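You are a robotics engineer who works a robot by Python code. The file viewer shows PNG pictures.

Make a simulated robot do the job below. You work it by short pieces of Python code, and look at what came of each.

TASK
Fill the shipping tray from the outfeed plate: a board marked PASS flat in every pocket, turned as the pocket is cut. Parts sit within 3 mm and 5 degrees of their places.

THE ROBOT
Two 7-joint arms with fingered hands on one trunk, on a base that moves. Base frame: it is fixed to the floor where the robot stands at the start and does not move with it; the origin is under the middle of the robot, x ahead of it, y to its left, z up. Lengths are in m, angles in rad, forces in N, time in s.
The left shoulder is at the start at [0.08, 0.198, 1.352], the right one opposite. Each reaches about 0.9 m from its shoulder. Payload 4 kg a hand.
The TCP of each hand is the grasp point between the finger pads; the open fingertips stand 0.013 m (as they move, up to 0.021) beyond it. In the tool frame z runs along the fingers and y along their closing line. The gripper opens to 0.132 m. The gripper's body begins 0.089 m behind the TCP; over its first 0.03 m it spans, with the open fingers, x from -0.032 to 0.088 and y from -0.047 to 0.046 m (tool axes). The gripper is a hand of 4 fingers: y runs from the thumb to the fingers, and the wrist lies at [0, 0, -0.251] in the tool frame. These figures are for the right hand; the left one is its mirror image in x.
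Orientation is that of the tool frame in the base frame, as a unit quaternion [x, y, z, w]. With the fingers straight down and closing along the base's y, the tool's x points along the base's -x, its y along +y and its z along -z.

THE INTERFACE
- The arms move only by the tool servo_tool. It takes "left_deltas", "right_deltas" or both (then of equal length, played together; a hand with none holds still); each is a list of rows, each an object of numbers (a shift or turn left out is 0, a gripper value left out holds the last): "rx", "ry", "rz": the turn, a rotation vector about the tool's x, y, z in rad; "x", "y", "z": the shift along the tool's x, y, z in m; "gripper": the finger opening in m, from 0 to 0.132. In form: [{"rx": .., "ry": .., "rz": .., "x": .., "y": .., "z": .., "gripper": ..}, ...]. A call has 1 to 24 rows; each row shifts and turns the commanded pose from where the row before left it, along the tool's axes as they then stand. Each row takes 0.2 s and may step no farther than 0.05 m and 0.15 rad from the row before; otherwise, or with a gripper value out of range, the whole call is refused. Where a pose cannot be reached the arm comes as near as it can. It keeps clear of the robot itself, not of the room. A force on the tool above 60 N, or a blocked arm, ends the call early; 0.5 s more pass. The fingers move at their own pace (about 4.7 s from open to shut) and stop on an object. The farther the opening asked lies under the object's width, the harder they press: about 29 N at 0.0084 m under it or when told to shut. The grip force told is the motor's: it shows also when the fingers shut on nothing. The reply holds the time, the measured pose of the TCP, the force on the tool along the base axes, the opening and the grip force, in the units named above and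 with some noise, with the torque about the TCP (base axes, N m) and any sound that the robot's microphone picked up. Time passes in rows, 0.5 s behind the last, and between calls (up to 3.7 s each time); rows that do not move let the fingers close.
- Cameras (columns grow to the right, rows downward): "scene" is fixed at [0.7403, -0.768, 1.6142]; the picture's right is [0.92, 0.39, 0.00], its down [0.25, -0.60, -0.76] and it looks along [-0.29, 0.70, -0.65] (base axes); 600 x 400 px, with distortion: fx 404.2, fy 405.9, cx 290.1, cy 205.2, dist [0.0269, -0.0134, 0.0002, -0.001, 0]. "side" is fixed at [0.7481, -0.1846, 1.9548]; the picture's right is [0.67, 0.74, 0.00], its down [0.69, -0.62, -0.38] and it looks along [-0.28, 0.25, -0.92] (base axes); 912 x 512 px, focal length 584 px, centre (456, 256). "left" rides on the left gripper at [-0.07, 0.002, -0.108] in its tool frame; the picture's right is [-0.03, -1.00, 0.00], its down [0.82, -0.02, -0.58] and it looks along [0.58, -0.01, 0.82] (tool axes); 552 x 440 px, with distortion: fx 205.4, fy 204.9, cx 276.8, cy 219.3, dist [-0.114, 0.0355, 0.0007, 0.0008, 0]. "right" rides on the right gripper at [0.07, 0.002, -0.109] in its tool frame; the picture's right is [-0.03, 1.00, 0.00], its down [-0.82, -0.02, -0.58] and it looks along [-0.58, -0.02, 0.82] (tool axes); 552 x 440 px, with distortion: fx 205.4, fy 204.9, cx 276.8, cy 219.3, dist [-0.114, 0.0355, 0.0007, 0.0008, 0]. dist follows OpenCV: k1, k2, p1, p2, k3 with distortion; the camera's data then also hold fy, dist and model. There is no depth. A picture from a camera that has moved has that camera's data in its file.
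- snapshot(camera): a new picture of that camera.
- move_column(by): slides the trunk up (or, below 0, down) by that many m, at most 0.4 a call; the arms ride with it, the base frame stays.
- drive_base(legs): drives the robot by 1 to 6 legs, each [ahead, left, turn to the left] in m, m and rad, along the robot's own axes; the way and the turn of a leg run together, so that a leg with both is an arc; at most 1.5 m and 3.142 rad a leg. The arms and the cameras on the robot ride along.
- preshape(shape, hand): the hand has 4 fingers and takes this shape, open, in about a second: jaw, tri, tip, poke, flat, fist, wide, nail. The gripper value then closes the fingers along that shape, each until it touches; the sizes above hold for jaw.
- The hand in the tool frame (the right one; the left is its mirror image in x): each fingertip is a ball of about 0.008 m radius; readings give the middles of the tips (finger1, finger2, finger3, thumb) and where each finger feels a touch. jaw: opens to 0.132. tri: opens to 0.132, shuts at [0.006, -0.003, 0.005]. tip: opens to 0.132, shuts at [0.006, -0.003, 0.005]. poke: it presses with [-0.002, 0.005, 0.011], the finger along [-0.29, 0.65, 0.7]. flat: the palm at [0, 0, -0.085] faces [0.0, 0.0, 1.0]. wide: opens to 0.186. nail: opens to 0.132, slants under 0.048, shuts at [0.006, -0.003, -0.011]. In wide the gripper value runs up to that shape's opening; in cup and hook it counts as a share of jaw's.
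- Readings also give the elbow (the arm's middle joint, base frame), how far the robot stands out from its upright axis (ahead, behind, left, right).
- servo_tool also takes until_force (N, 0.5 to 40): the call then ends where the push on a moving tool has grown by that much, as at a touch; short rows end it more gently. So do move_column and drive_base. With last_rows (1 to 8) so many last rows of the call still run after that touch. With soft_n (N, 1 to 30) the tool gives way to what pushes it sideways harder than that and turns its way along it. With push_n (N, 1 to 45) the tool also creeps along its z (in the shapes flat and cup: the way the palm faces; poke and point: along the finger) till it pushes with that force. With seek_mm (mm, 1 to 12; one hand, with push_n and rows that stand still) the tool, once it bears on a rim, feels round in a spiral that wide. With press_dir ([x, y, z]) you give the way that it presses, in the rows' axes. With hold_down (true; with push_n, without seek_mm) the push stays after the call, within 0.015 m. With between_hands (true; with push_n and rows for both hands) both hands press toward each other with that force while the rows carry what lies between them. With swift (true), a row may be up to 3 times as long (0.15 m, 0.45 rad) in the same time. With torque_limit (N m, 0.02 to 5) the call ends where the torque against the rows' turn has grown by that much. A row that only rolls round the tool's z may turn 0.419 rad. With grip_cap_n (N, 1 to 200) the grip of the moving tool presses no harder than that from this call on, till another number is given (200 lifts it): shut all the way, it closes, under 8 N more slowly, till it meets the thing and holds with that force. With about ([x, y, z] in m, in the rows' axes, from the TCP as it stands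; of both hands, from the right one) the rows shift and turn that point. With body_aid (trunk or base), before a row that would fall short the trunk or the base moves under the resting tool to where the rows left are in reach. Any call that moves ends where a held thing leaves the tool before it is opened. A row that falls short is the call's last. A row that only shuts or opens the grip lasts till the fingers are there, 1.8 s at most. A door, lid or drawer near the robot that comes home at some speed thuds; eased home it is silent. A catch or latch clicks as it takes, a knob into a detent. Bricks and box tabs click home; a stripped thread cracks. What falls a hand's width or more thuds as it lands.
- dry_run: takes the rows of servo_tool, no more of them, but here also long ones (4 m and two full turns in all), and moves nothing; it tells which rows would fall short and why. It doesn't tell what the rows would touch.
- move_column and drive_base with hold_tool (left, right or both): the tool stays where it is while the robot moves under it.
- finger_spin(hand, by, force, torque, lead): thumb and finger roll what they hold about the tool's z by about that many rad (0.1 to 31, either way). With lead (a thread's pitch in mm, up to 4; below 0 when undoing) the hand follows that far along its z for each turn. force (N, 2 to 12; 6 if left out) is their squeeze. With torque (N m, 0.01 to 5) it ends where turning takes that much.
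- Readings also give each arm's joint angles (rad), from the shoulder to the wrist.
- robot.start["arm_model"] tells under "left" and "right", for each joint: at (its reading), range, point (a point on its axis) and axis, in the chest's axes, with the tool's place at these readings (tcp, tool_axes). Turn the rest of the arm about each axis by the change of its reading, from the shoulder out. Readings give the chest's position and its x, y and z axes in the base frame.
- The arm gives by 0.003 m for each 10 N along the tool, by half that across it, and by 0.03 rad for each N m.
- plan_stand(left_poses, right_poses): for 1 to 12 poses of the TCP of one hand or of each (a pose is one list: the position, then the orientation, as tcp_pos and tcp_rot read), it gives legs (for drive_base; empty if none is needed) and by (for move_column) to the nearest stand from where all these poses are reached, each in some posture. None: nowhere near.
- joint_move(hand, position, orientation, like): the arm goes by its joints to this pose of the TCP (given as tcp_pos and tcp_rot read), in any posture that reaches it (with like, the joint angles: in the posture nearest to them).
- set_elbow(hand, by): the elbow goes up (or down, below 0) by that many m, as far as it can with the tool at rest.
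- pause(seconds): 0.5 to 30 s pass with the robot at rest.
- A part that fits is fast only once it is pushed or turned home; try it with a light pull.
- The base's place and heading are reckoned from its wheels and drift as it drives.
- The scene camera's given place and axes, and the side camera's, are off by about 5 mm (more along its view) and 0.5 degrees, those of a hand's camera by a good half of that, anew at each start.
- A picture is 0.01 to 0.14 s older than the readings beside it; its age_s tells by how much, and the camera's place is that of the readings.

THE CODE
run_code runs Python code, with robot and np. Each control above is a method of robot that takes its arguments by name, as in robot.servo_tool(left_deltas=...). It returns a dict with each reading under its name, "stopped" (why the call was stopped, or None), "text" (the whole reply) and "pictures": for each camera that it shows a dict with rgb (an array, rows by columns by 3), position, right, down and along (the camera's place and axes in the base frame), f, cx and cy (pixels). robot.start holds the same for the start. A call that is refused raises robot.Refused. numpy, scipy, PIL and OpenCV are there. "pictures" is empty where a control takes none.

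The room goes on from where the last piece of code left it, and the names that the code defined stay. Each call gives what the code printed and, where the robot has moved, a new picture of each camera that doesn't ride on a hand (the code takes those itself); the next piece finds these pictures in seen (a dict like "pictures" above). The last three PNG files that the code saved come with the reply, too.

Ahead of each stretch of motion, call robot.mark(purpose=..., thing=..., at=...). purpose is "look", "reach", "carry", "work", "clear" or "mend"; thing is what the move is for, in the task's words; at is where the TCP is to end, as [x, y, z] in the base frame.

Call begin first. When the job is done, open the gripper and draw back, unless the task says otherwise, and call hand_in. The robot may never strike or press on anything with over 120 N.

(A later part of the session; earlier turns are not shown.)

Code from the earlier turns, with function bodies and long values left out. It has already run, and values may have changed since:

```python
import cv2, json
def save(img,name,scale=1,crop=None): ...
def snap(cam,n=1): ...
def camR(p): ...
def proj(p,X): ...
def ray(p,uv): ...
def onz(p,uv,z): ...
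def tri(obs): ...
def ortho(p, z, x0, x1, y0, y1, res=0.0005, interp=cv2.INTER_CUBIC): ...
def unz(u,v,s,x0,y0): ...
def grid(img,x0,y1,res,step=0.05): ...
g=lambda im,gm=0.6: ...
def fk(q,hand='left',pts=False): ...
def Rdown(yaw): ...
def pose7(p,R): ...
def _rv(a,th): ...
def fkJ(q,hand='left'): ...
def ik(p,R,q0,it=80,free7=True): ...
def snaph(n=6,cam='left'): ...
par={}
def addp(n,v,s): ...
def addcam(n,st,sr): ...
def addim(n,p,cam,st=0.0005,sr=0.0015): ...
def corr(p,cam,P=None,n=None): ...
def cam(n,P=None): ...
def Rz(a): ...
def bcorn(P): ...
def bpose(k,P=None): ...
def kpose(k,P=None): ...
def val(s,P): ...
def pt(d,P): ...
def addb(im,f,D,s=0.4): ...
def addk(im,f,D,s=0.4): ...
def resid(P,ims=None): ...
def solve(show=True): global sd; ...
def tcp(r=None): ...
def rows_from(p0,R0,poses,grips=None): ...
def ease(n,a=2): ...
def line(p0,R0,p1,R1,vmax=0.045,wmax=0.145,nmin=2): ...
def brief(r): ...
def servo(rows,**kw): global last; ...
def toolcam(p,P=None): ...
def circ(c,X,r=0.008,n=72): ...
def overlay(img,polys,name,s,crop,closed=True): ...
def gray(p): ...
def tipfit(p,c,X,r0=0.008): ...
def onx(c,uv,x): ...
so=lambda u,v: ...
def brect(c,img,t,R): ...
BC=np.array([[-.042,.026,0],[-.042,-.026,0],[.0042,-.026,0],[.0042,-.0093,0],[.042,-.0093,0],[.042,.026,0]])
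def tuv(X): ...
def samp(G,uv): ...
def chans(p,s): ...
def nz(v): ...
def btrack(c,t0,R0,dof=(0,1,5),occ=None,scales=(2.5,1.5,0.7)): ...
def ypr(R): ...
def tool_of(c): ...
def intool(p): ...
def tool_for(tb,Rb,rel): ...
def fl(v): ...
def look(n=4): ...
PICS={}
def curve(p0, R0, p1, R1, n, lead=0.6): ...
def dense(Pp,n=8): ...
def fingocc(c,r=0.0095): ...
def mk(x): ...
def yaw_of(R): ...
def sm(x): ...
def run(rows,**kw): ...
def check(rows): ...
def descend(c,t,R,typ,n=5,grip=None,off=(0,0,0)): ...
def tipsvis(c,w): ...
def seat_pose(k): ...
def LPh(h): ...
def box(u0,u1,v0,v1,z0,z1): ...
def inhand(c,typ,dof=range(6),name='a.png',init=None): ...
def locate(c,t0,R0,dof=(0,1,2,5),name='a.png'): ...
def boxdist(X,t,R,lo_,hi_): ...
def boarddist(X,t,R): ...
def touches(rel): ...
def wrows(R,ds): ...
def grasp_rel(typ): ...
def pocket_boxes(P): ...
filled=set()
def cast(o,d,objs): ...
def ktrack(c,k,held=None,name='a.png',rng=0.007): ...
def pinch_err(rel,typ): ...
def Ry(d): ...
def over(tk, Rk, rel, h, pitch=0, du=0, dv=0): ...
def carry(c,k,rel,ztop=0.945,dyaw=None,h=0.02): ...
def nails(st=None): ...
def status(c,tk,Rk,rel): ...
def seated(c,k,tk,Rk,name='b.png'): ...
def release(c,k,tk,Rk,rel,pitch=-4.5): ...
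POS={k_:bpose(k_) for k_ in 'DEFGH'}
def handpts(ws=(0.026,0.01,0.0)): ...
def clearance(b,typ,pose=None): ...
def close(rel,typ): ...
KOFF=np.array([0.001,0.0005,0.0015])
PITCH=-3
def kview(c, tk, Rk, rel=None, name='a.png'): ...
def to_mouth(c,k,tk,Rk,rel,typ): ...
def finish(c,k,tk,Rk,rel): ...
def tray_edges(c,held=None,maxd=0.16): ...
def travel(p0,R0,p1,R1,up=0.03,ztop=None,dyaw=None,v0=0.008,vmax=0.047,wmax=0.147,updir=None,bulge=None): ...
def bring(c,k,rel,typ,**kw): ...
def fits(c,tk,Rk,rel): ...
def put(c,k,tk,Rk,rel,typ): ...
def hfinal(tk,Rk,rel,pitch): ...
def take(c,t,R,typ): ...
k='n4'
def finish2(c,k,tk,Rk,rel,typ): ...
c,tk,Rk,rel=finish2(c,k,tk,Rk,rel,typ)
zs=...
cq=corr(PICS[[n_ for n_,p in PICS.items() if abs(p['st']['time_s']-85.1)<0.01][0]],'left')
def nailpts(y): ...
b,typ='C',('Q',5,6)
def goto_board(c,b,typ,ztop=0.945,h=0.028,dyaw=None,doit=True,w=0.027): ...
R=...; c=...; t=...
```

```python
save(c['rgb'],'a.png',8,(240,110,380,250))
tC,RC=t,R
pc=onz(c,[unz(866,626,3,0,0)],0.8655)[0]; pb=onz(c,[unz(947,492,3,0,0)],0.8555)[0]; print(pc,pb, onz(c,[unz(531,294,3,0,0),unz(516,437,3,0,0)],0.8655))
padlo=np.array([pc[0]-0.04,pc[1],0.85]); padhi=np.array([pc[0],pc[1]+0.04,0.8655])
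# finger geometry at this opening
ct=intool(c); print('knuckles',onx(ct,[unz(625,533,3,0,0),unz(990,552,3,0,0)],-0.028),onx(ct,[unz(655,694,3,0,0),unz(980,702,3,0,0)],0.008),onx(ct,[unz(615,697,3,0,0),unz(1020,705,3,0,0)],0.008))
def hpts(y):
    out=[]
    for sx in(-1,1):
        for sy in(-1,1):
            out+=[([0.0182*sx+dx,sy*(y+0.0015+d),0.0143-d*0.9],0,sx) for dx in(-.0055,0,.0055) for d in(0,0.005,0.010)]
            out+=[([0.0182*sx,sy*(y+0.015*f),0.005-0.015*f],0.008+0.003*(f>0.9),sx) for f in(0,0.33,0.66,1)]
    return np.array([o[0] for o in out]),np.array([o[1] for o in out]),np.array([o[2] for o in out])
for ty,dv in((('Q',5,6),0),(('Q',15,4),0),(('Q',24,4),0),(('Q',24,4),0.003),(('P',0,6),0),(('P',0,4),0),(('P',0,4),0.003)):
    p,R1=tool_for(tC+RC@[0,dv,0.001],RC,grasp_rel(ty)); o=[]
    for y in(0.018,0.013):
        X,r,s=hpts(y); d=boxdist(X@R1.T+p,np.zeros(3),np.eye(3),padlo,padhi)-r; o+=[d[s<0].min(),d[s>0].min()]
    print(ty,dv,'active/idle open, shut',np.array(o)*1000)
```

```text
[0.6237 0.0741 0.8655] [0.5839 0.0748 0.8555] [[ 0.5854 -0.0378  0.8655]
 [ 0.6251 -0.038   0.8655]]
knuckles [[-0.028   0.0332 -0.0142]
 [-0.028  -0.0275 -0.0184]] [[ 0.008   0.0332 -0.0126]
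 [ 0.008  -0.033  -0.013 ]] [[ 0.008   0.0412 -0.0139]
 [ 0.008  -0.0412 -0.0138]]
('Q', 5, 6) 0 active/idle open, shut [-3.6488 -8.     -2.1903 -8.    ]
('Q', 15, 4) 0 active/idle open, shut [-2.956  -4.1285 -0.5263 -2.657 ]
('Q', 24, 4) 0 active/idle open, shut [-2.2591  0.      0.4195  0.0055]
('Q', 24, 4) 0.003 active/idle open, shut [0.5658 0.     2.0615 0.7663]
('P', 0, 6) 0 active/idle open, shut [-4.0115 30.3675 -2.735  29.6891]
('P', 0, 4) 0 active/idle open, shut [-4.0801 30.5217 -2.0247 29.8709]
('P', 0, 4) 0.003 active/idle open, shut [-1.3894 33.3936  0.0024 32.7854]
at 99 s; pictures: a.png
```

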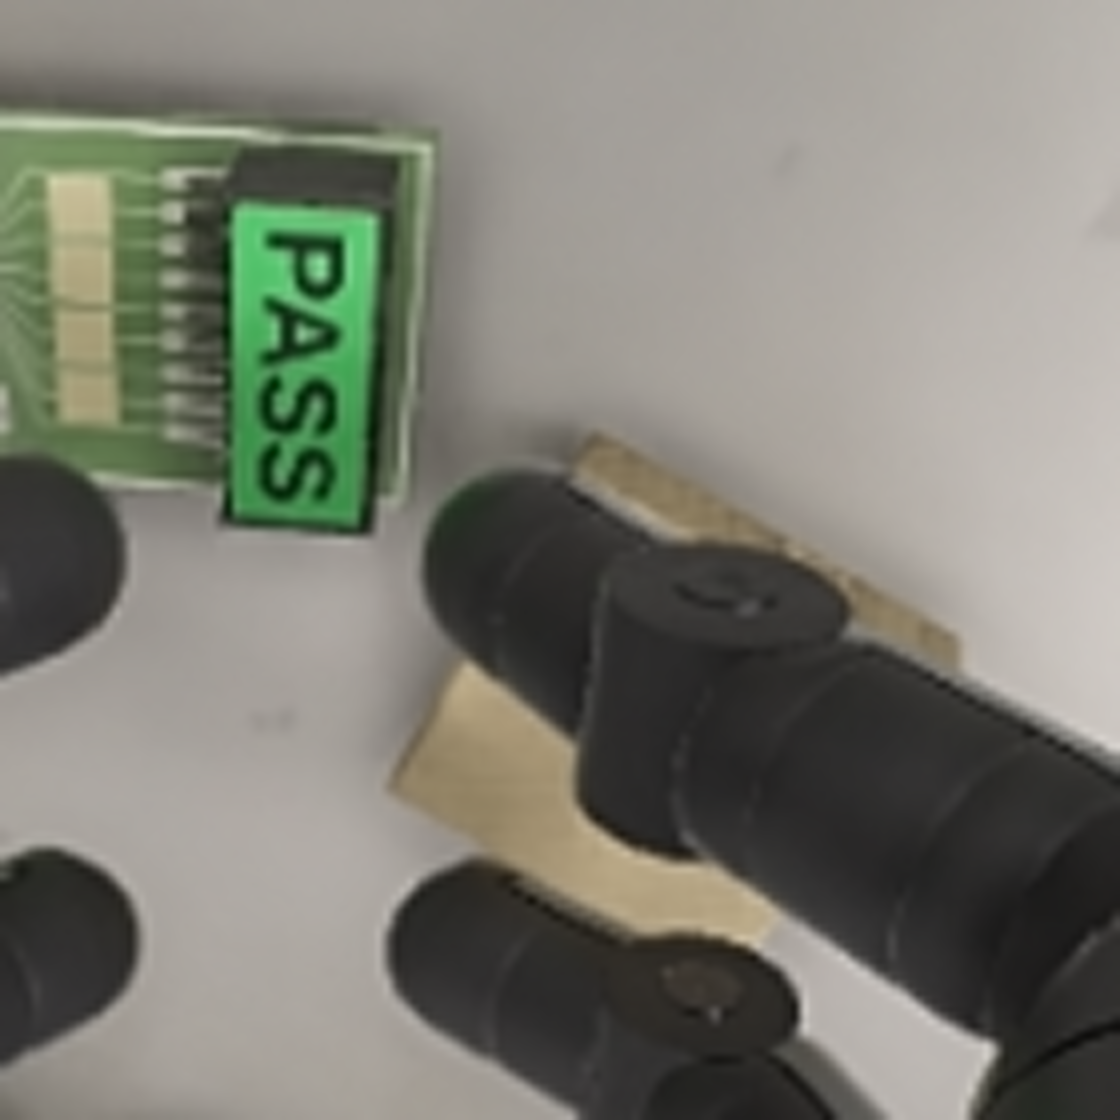

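```python
b,typ='A',('Q',1,8); BULGE=0
clearance(b,typ); p0,R0_=tool_of(c); pg,R1=tool_for(*POS[b],grasp_rel(typ)); pg=pg+[-0.001,-0.001,0]; p1=pg+[0,0,0.028]
ps=travel(p0,R0_,p1,R1,up=0.002,ztop=0.919,v0=0.012,vmax=0.035); rows=rows_from(p0,R0_,ps); rows[0]['gripper']=0.027
X,r=handpts((0.027,)); print([round(float((boarddist(X@R_.T+p_,*POS[b])-r).min()),3) for p_,R_ in ps])
if check(rows_from(p0,R0_,ps+[(pg,R1)])):
    robot.mark(purpose='reach',thing='next PASS board, by its connector',at=fl(pg)); run(rows)
    c=look(); t,R,q=locate(c,*POS[b])
```

```text
clear {} plate 0.0121
[0.059, 0.054, 0.037, 0.028, 0.016, 0.015, 0.018]
t 100.8 stop None 
 pos [0.4972, 0.1338, 0.9176] rot [0.995, 0.065, 0.012, 0.07] F [0.1, 1.0, 0.1] T [-0.01, 0.0, -0.03] w 0.0283 g 0.1 
 tips [[-0.0181, 0.022, 0.0043], [0.0178, 0.022, 0.0052], [0.0183, -0.022, 0.0057], [-0.0193, -0.0212, 0.0054]] 
 q [-0.12, -0.578, 0.571, 2.087, 2.112, 2.733, 0.712] chest [0.1817, -0.0018, 1.3582]
  {"left joints allow a turn about the tool's z of": [4.014, -2.269]}
board [-1.8577 -1.9129  0.5713] [97.4675  0.      0.    ] ncc 0.89736813
at 101 s; pictures: scene, side, a.png
```

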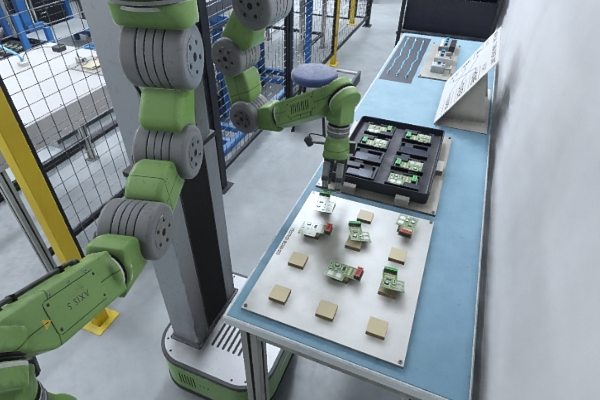

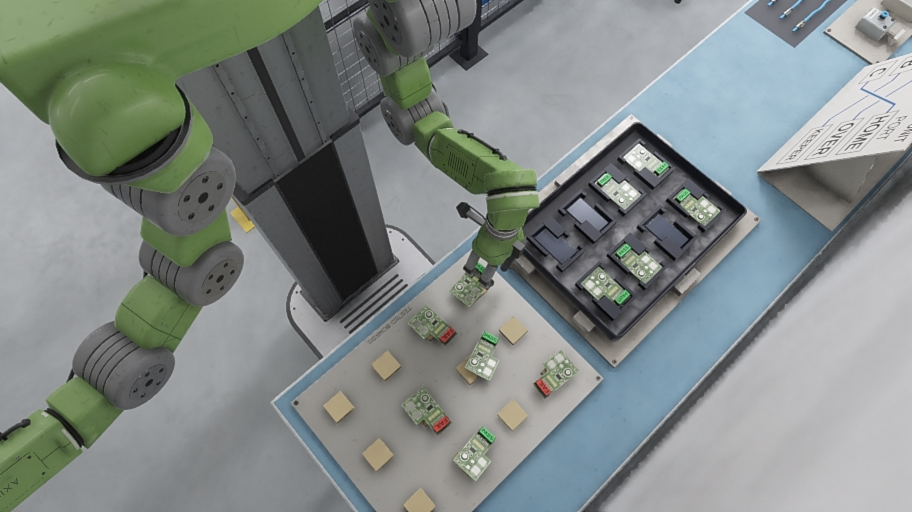

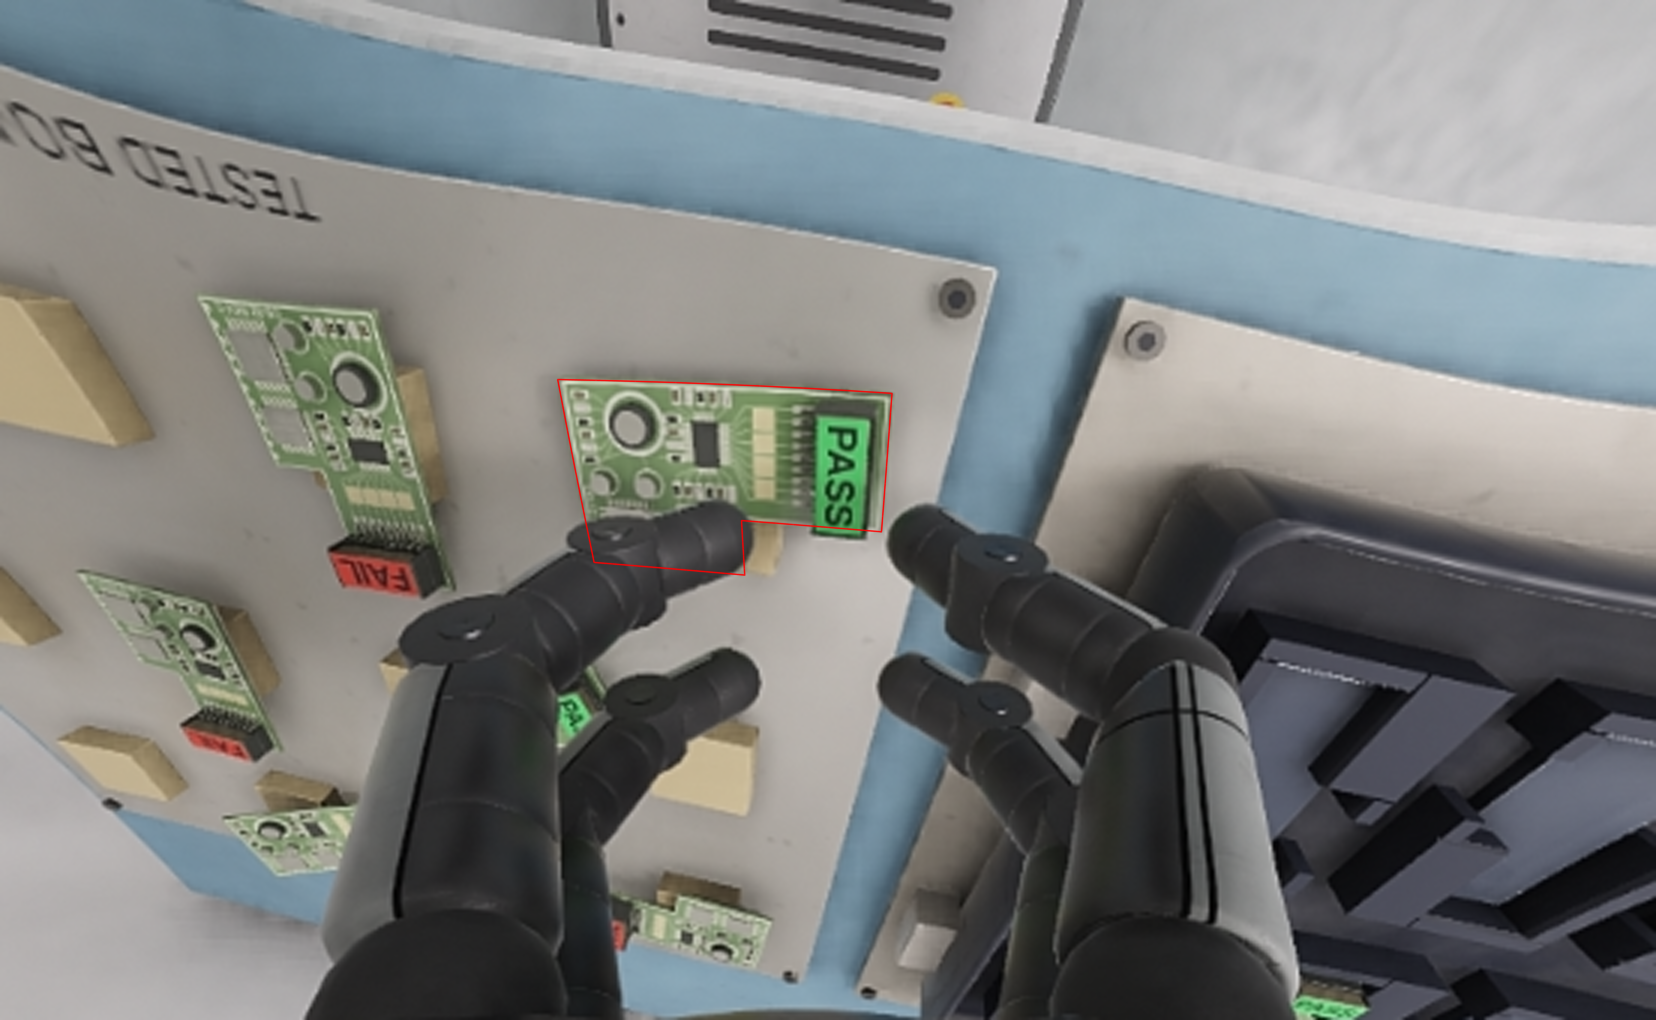

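```python
k='n2'; BULGE=0.02
p0,R0_=tool_of(c); pg,Rg=tool_for(t,R,grasp_rel(typ)); p1,R1=over(*seat_pose(k),grasp_rel(typ),0.023)
ps=[(pg,Rg)]+travel(pg,Rg,p1,R1,up=0.02,ztop=0.942)
if check(rows_from(p0,R0_,ps)): c,rel,ok=take(c,t,R,typ)
```

```text
left hand would fall short: row 7, 8, 9, 10, 11, 12, 13, 14, 15, 16, 17 (row 7: the arm would meet the robot's body; short by 0.005 m and 0.035 rad; another posture of the arm reaches the last pose; with body_aid the robot looks for a place from which the rows are in reach)
left fingertips at the last pose, as now bent (base frame): [[0.549, 0.377, 0.92], [0.549, 0.341, 0.921], [0.593, 0.342, 0.915], [0.592, 0.379, 0.914]]
at 101 s; pictures: scene, side
```

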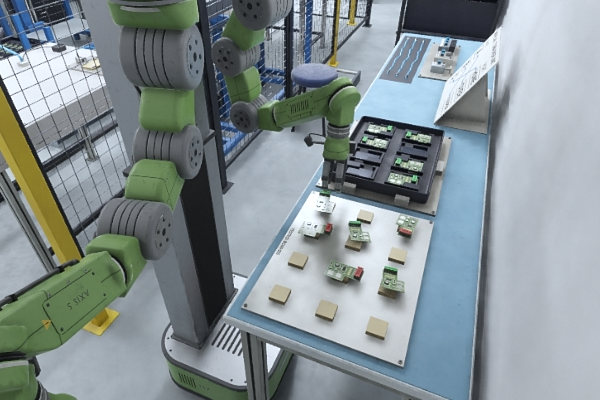

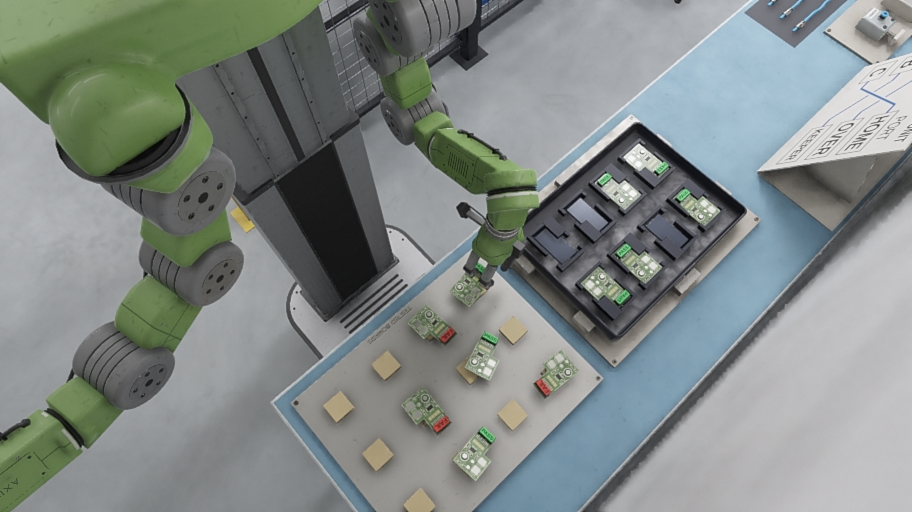

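```python
c,rel,ok=take(c,t,R,typ)
```

```text
t 102.0 stop None 
 pos [0.4937, 0.1334, 0.8864] rot [0.995, 0.065, 0.012, 0.07] F [0.8, 0.5, -0.3] T [0.02, 0.01, 0.0] w 0.0283 g 0.1 
 tips [[-0.0181, 0.022, 0.0043], [0.0178, 0.022, 0.0052], [0.0183, -0.022, 0.0057], [-0.0193, -0.0212, 0.0054]] 
 q [-0.124, -0.51, 0.387, 2.128, 2.264, 2.548, 0.86] chest [0.1817, -0.0018, 1.3582]
  {"left joints allow a turn about the tool's z of": [4.189, -2.094]}
board off nominal at pinch (u,v,up) mm [ 0.1175 -0.8042 -0.3477] ypr [-0.2371  0.4279 -1.2481] ncc 0.818
t 103.3 stop None 
 pos [0.4937, 0.1335, 0.8863] rot [0.995, 0.065, 0.012, 0.07] F [0.0, 0.8, 0.5] T [-0.03, 0.03, 0.02] w 0.0113 g 4.1 
 tips [[-0.0184, 0.0119, 0.005], [0.0183, 0.0049, 0.0029], [0.0176, -0.0088, 0.0037], [-0.019, -0.0153, 0.0045]] 
 q [-0.122, -0.51, 0.389, 2.128, 2.264, 2.55, 0.859] chest [0.1818, -0.0019, 1.3582]
  {'left_mean force': [-0.15, -0.24, 0.79], 'left_touch': [[-0.0203, 0.0077, 0.0078], None, None, [-0.0182, -0.0087, 0.0065]], 'right_mean force': [-0.15, 0.0, 0.16], "left joints allow a turn about the tool's z of": [4.014, -2.094]}
board off nominal at pinch (u,v,up) mm [ 0.7458 -0.9604 -1.6697] ypr [-0.3973  2.6963  0.1911] ncc 0.819
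 touch in board frame [22.7267  8.4488  7.6096]
 touch in board frame [39.194   6.4851  7.4316]
grip ok False
at 103 s; pictures: scene, side, a.png, b.png
```

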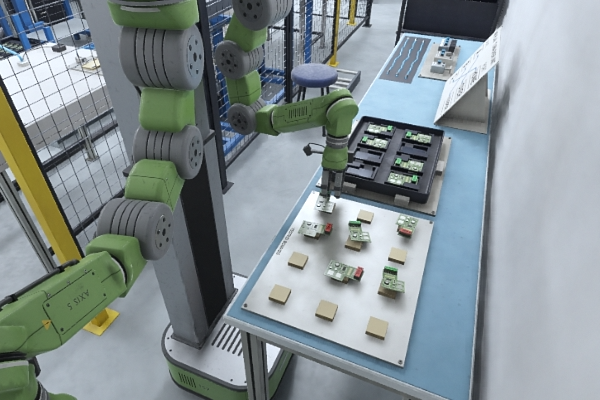

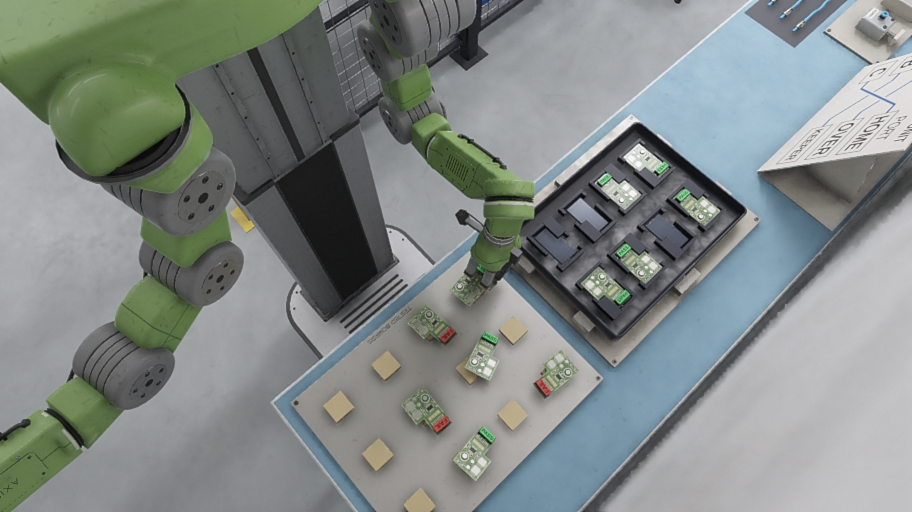

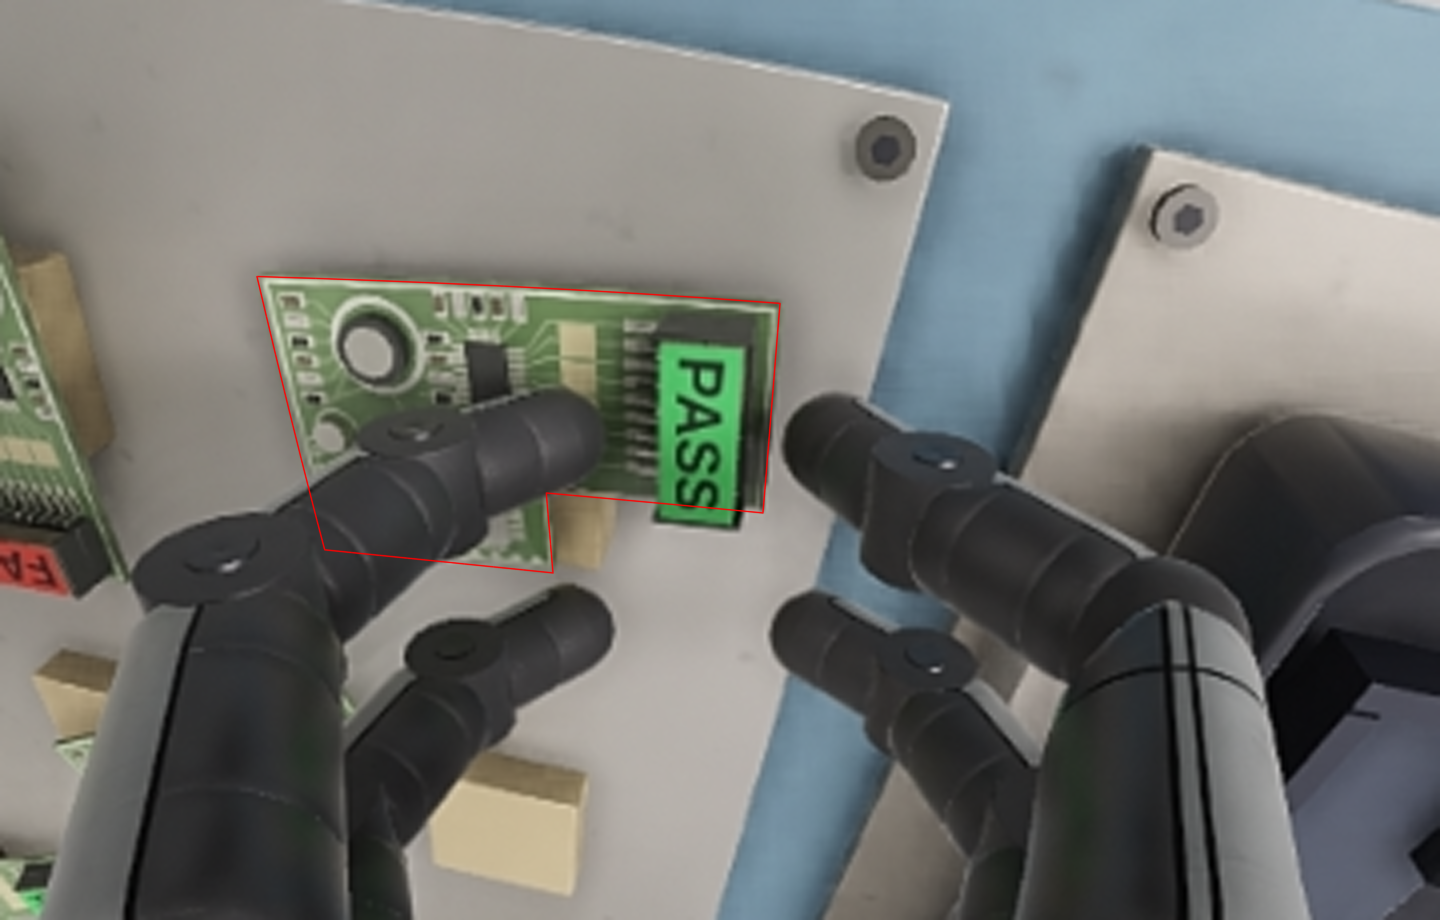

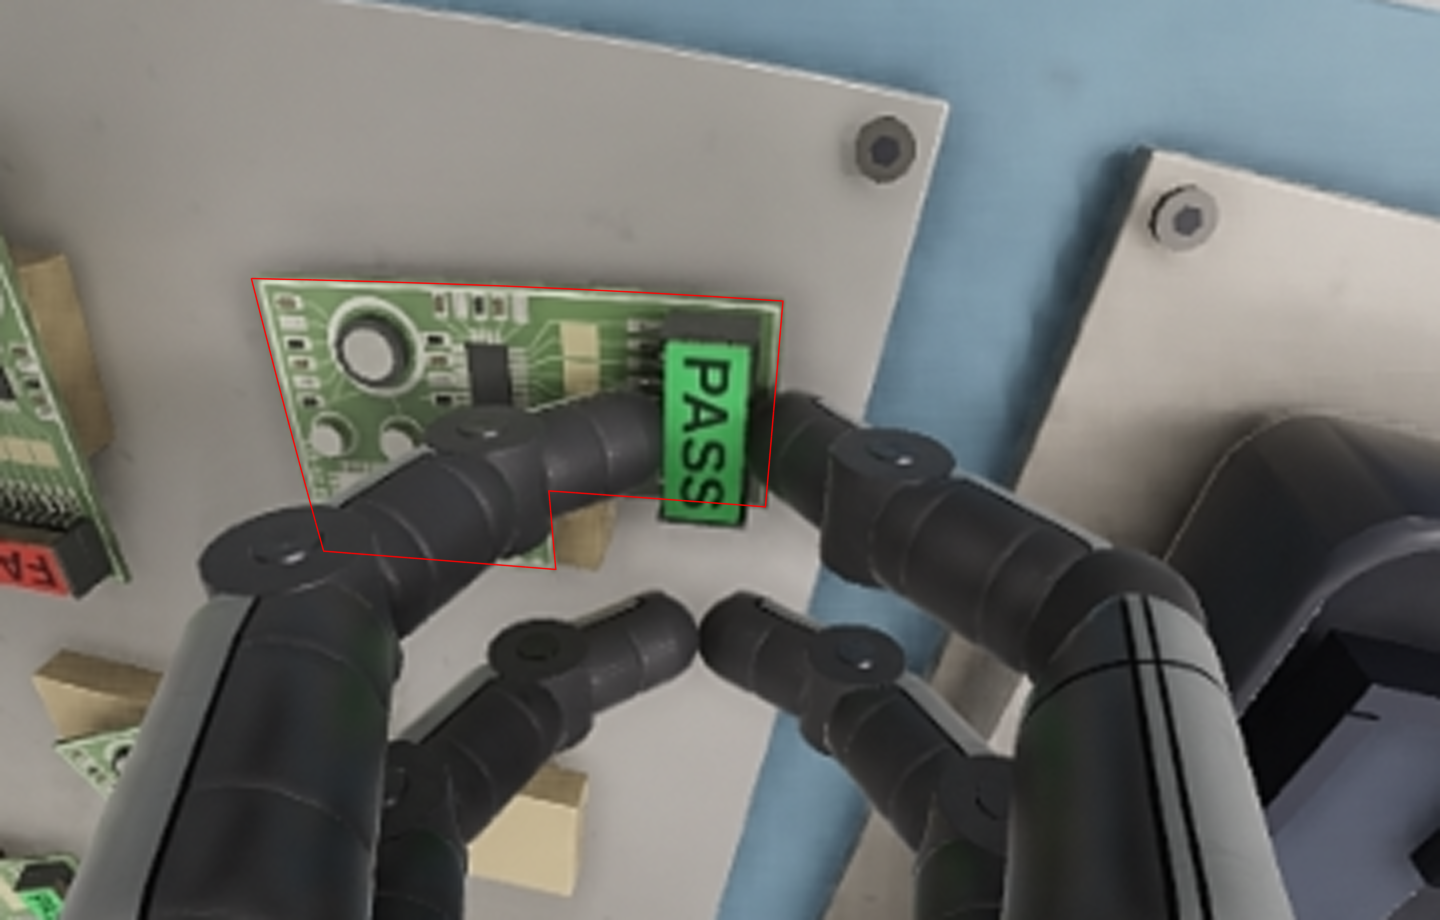

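```python
p1,R1=over(*seat_pose(k),rel,0.002)
robot.mark(purpose='carry',thing='PASS board to its tray pocket',at=fl(p1))
last=robot.move_column(by=0.04); brief(last)
c=look(); rel=inhand(c,typ,init=rel); touches(rel)
```

```text
t 104.4 stop None 
 pos [0.4948, 0.1335, 0.927] rot [0.995, 0.065, 0.012, 0.069] F [-0.2, -0.2, -0.4] T [0.0, 0.03, -0.02] w 0.0108 g 4.0 
 tips [[-0.0184, 0.0119, 0.005], [0.0183, 0.0049, 0.0029], [0.0176, -0.0088, 0.0037], [-0.019, -0.0153, 0.0045]] 
 q [-0.126, -0.511, 0.396, 2.122, 2.265, 2.545, 0.866] chest [0.1812, -0.0017, 1.397]
  {'left_touch': [[-0.0189, 0.006, 0.0046], None, None, [-0.0188, -0.0082, 0.0061]]}
board off nominal at pinch (u,v,up) mm [ 0.6613 -1.1123 -2.1522] ypr [-0.4467  2.5199  0.1872] ncc 0.819
 touch in board frame [24.7952  7.2781 11.1736]
 touch in board frame [38.7878  7.2506  8.3264]
at 104 s; pictures: scene, side, a.png
```

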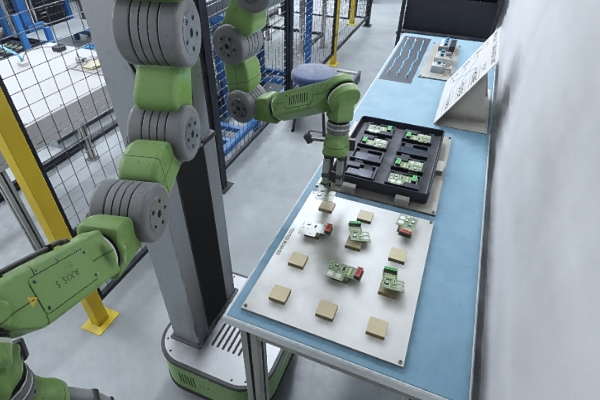

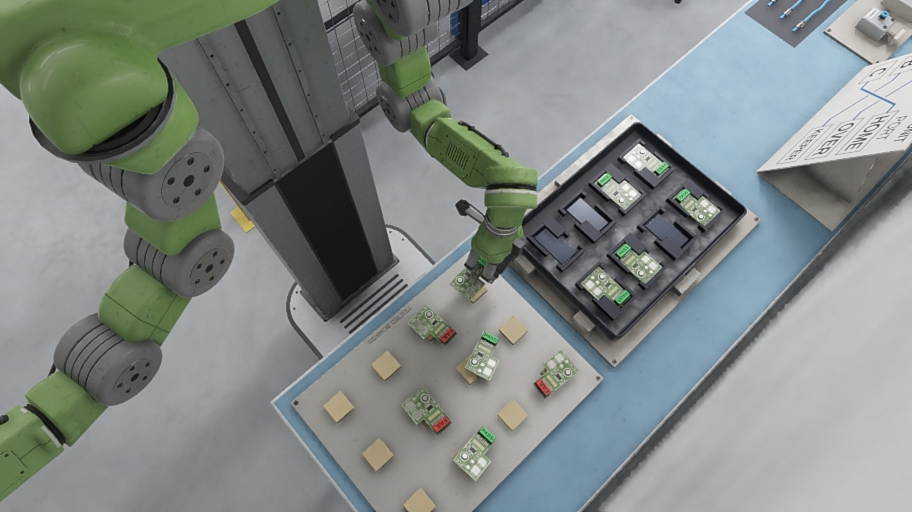

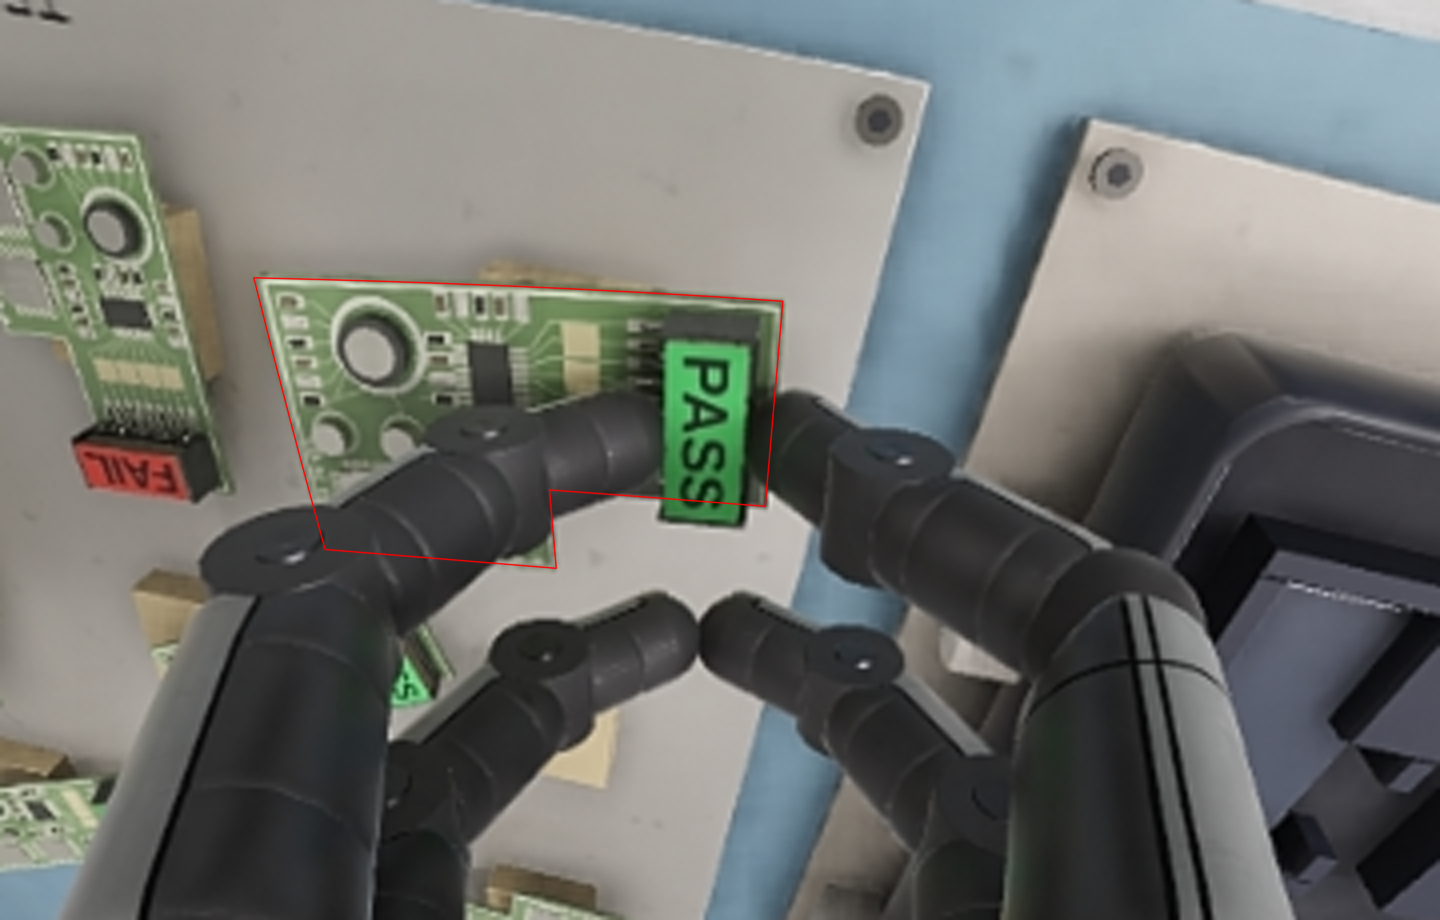

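```python
names=list(PICS); pa,pb=PICS[names[-2]],PICS[names[-1]]
def shift(pa,pb,bx):
    a=gray(pa)[bx[1]:bx[3],bx[0]:bx[2]]; b_=gray(pb)[bx[1]:bx[3],bx[0]:bx[2]]
    cc_,M=cv2.findTransformECC(a,b_,np.eye(2,3,dtype=np.float32),cv2.MOTION_TRANSLATION,(3,100,1e-6),None,3); return np.round(M[:,2],2),round(cc_,3)
bxs={'label':(267,156,287,200),'cap':(180,144,208,170),'chip':(212,152,234,170),'knuckle L':(212,173,232,184),'knuckle R':(314,178,334,190)}
for n_,bx in bxs.items(): print(n_,shift(pa,pb,bx))
# same for the earlier boards held the same way
for n_,p in PICS.items():
    if p['st']['time_s'] in(72.8,77.1,78.4,86.5,91.4,92.5,103.3,104.4):
        G=p['rgb']; m_=((G[...,1]-G[...,0])>55); m_[:150]=0; m_[205:]=0; m_[:,:250]=0; m_[:,300:]=0; ys,xs=np.nonzero(m_); print(p['st']['time_s'],ys.min(),ys.max(),p['st']['left_touch'][0],p['st']['left_touch'][3])
```

```text
label (array([-0.07, -0.07], dtype=float32), 0.997)
cap (array([ 0.37, -0.18], dtype=float32), 0.955)
chip (array([ 0.26, -0.05], dtype=float32), 0.984)
knuckle L (array([0.18, 0.09], dtype=float32), 0.928)
knuckle R (array([-0.03,  0.02], dtype=float32), 0.993)
72.8 152 196 [-0.0189, 0.0087, 0.0068] [-0.0182, -0.0048, 0.0058]
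77.1 151 196 [-0.0175, 0.0086, 0.0053] [-0.0183, -0.0068, 0.0062]
78.4 151 196 [-0.0181, 0.0082, 0.0052] [-0.0171, -0.0057, 0.0059]
86.5 154 198 [-0.0202, 0.0076, 0.008] [-0.0189, -0.0069, 0.0061]
91.4 154 198 [-0.0183, 0.0066, 0.0044] [-0.0183, -0.0072, 0.0052]
92.5 154 198 [-0.0181, 0.0063, 0.0046] [-0.0178, -0.0075, 0.0054]
103.3 156 199 [-0.0203, 0.0077, 0.0078] [-0.0182, -0.0087, 0.0065]
104.4 156 199 [-0.0189, 0.006, 0.0046] [-0.0188, -0.0082, 0.0061]
at 104 s; pictures: none, as the robot has not moved
```

```python
def carry(c,k,rel,ztop=0.945,dyaw=None,h=0.023,up=0.02,updir=None):
    p0,R0=tool_of(c); tk,Rk=seat_pose(k); p1,R1=over(tk+KOFF,Rk,rel,h)
    ps=travel(p0,R0,p1,R1,up=up,ztop=ztop,dyaw=dyaw,updir=updir); rows=rows_from(p0,R0,ps); print(len(rows),'rows')
    Pp=np.vstack([dense(BC)@rel[1].T+rel[0]+[0,0,0.0054],[[x,y,0.0145] for x in(-.026,-.01,.01,.026) for y in(-.015,.015)]]); mn=1; mb=1
    others=[v for k_,v in POS.items() if k_!=b]+[(seat_pose(k_)[0]+[0,0,0.004],seat_pose(k_)[1]) for k_ in filled]
    for (pa,Ra),(pb,Rb) in zip(ps[:-1],ps[1:]):
        for s in np.linspace(0,1,8):
            X=(1-s)*(Pp@Ra.T+pa)+s*(Pp@Rb.T+pb); dx=np.abs(X[:,0]-par['tx']); dy=np.abs(X[:,1]-par['ty'])
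            on=(dx<0.16)&(dy<0.21)&((dx>0.14)|(dy>0.19))
            if on.any(): mn=min(mn,X[on,2].min()-0.896)
            mb=min([mb]+[boarddist(X,*v).min() for v in others])
    print('rim clearance',mn,'boards',mb)
    if mn>0.009 and mb>0.008 and check(rows):
        robot.mark(purpose='carry',thing='PASS board to its tray pocket',at=fl(p1-[0,0,h-0.002])); run(rows); return True
BULGE=0
o=bring(c,k,rel,typ,up=0.0005,ztop=0.942)
if o:
    c,tk,Rk,rel=o; del POS[b]
    for n_ in('label','chip'): print(n_,shift(pb,c,bxs[n_]))
```

```text
14 rows
rim clearance 0.023421928547910587 boards 0.04352599304561423
t 107.9 stop None 
 pos [0.5712, 0.362, 0.9289] rot [0.712, -0.701, -0.03, 0.039] F [-0.3, 0.2, 0.4] T [0.0, -0.01, 0.0] w 0.0108 g 3.7 
 tips [[-0.0184, 0.0119, 0.005], [0.0183, 0.0049, 0.0029], [0.0176, -0.0088, 0.0037], [-0.019, -0.0153, 0.0045]] 
 q [0.475, -0.461, 1.225, 1.007, 2.218, 2.375, -1.36] chest [0.1814, -0.0016, 1.4]
  {'left_touch': [[-0.0182, 0.0054, 0.0055], None, None, [-0.0189, -0.0088, 0.006]], "left joints allow a turn about the tool's z of": [1.745, -4.712]}
board off nominal at pinch (u,v,up) mm [ 0.852  -0.7104 -0.7502] ypr [-0.0993  1.5078 -1.0852] ncc 0.892
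 touch in board frame [25.2054  6.1747  8.9543]
 touch in board frame [39.2552  6.9301  6.8538]
pocket n2 shift mm [2.3413 1.1498 0.9679] turn deg [ 0.0074 -0.0159 -0.0958] n 215 / 277 res px 0.18
corner offsets from place (u,v) and height over wall top, mm
 [[ 1.   1.6  1.6  1.4  1.4  1. ]
 [ 3.8  3.8  4.3  4.3  4.7  4.7]
 [25.6 26.4 27.1 26.8 27.4 26.8]] 
 nails z [27.8 28.  29.7 29.9 27.3 27.4 25.3 25.5]
label (array([ 0.05, -0.11], dtype=float32), 0.891)
chip (array([0.01, 0.1 ], dtype=float32), 0.953)
at 108 s; pictures: scene, side, a.png, b.png
```

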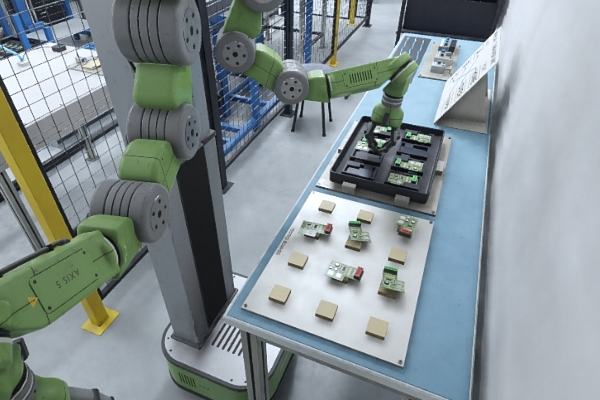

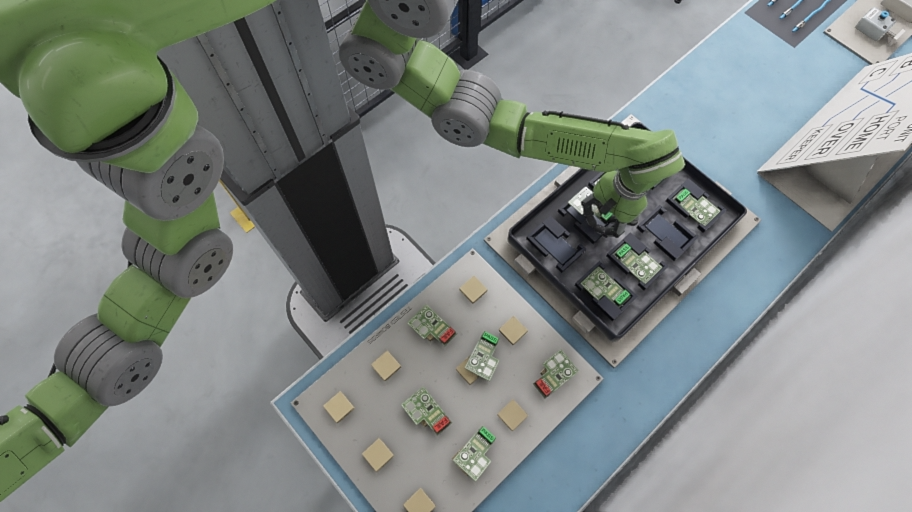

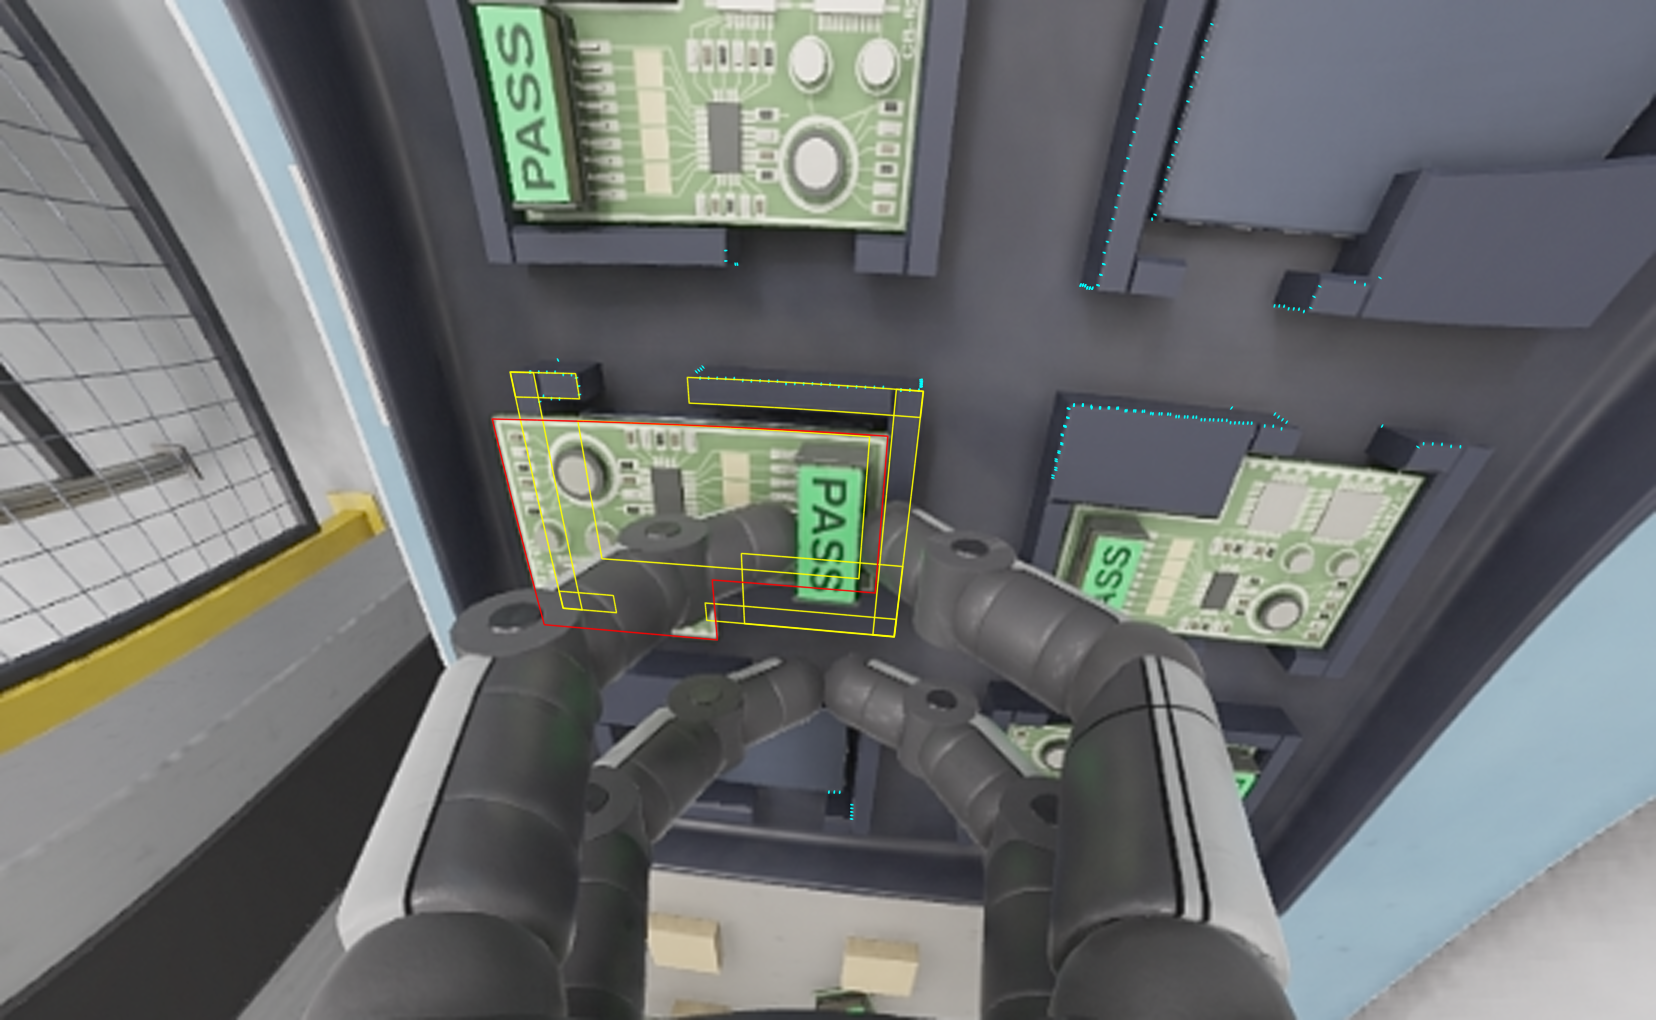

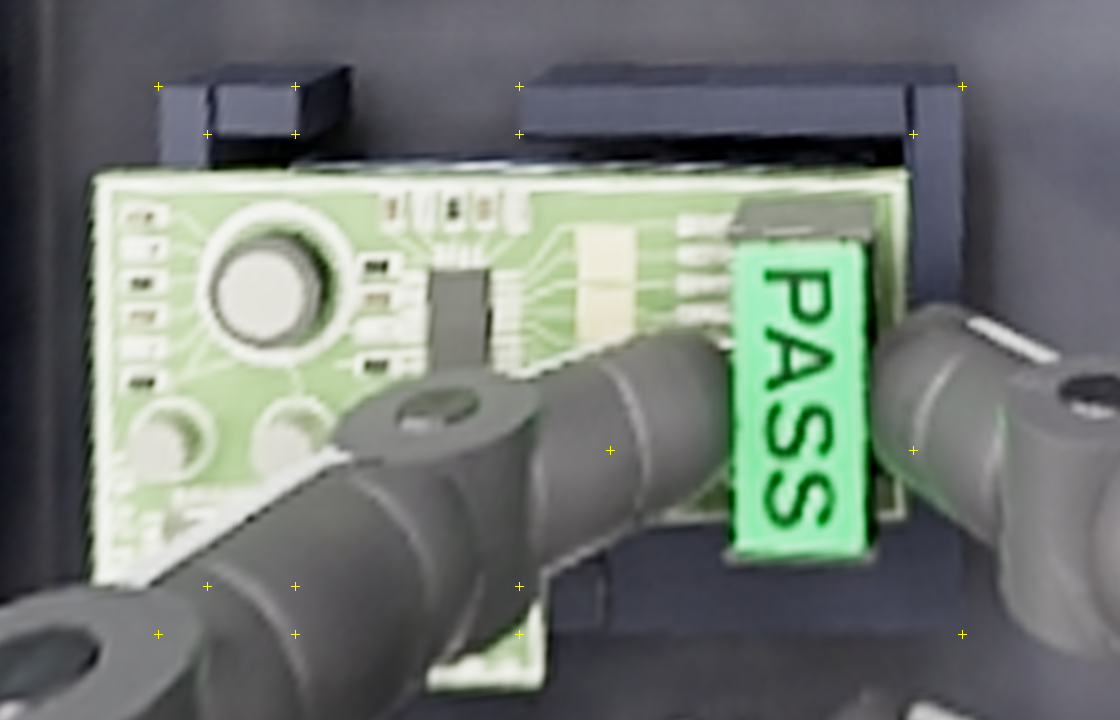

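```python
c,tk,Rk,rel=put(c,k,tk,Rk,rel,typ)
```

```text
t 109.1 stop None 
 pos [0.5695, 0.3574, 0.9065] rot [0.709, -0.704, -0.024, 0.022] F [-0.3, 0.6, -0.4] T [0.01, -0.02, 0.02] w 0.0108 g 4.2 
 tips [[-0.0184, 0.0119, 0.005], [0.0183, 0.0049, 0.0029], [0.0176, -0.0088, 0.0037], [-0.019, -0.0153, 0.0045]] 
 q [0.464, -0.48, 1.138, 1.086, 2.297, 2.262, -1.278] chest [0.1816, -0.0015, 1.3997]
  {'left_touch': [[-0.0187, 0.0057, 0.0051], None, None, [-0.0186, -0.0095, 0.0065]], "left joints allow a turn about the tool's z of": [1.92, -4.712]}
board off nominal at pinch (u,v,up) mm [ 0.8406 -0.7318 -0.7857] ypr [-0.0986  1.5106 -1.1102] ncc 0.895
pocket n2 shift mm [1.7416 2.1724 0.5254] turn deg [ 0.1691 -0.0509 -0.1224] n 226 / 304 res px 0.21
corner offsets from place (u,v) and height over wall top, mm
 [[ 0.2  0.3  0.3  0.2  0.2  0.1]
 [-1.1 -1.1 -1.  -1.  -0.9 -0.9]
 [ 1.1  1.3  3.5  3.5  5.3  5.1]] 
 nails z [5.1 5.1 6.8 6.9 4.9 5.  3.6 3.7]
t 110.6 stop None 
 pos [0.5681, 0.358, 0.9039] rot [-0.706, 0.708, 0.021, -0.018] F [-0.8, -0.5, 0.2] T [-0.02, 0.0, 0.01] w 0.0254 g 0.0 
 tips [[-0.0185, 0.0212, 0.0054], [0.0181, 0.0202, 0.0059], [0.0182, -0.0194, 0.0047], [-0.0179, -0.0223, 0.0054]] 
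 q [0.466, -0.487, 1.131, 1.098, 2.307, 2.243, -1.276] chest [0.1813, -0.0016, 1.3997]
  {"left joints allow a turn about the tool's z of": [1.92, -4.538]}
pocket n2 shift mm [2.554  0.5144 0.7218] turn deg [ 0.1338 -0.0631 -0.1344] n 258 / 331 res px 0.21
seated n2 off (u,v,up) mm [-0.5319 -0.328  -1.831 ] ypr [-0.1511 -0.0234 -0.5783] ncc 0.79
at 111 s; pictures: scene, side, a.png, b.png
```

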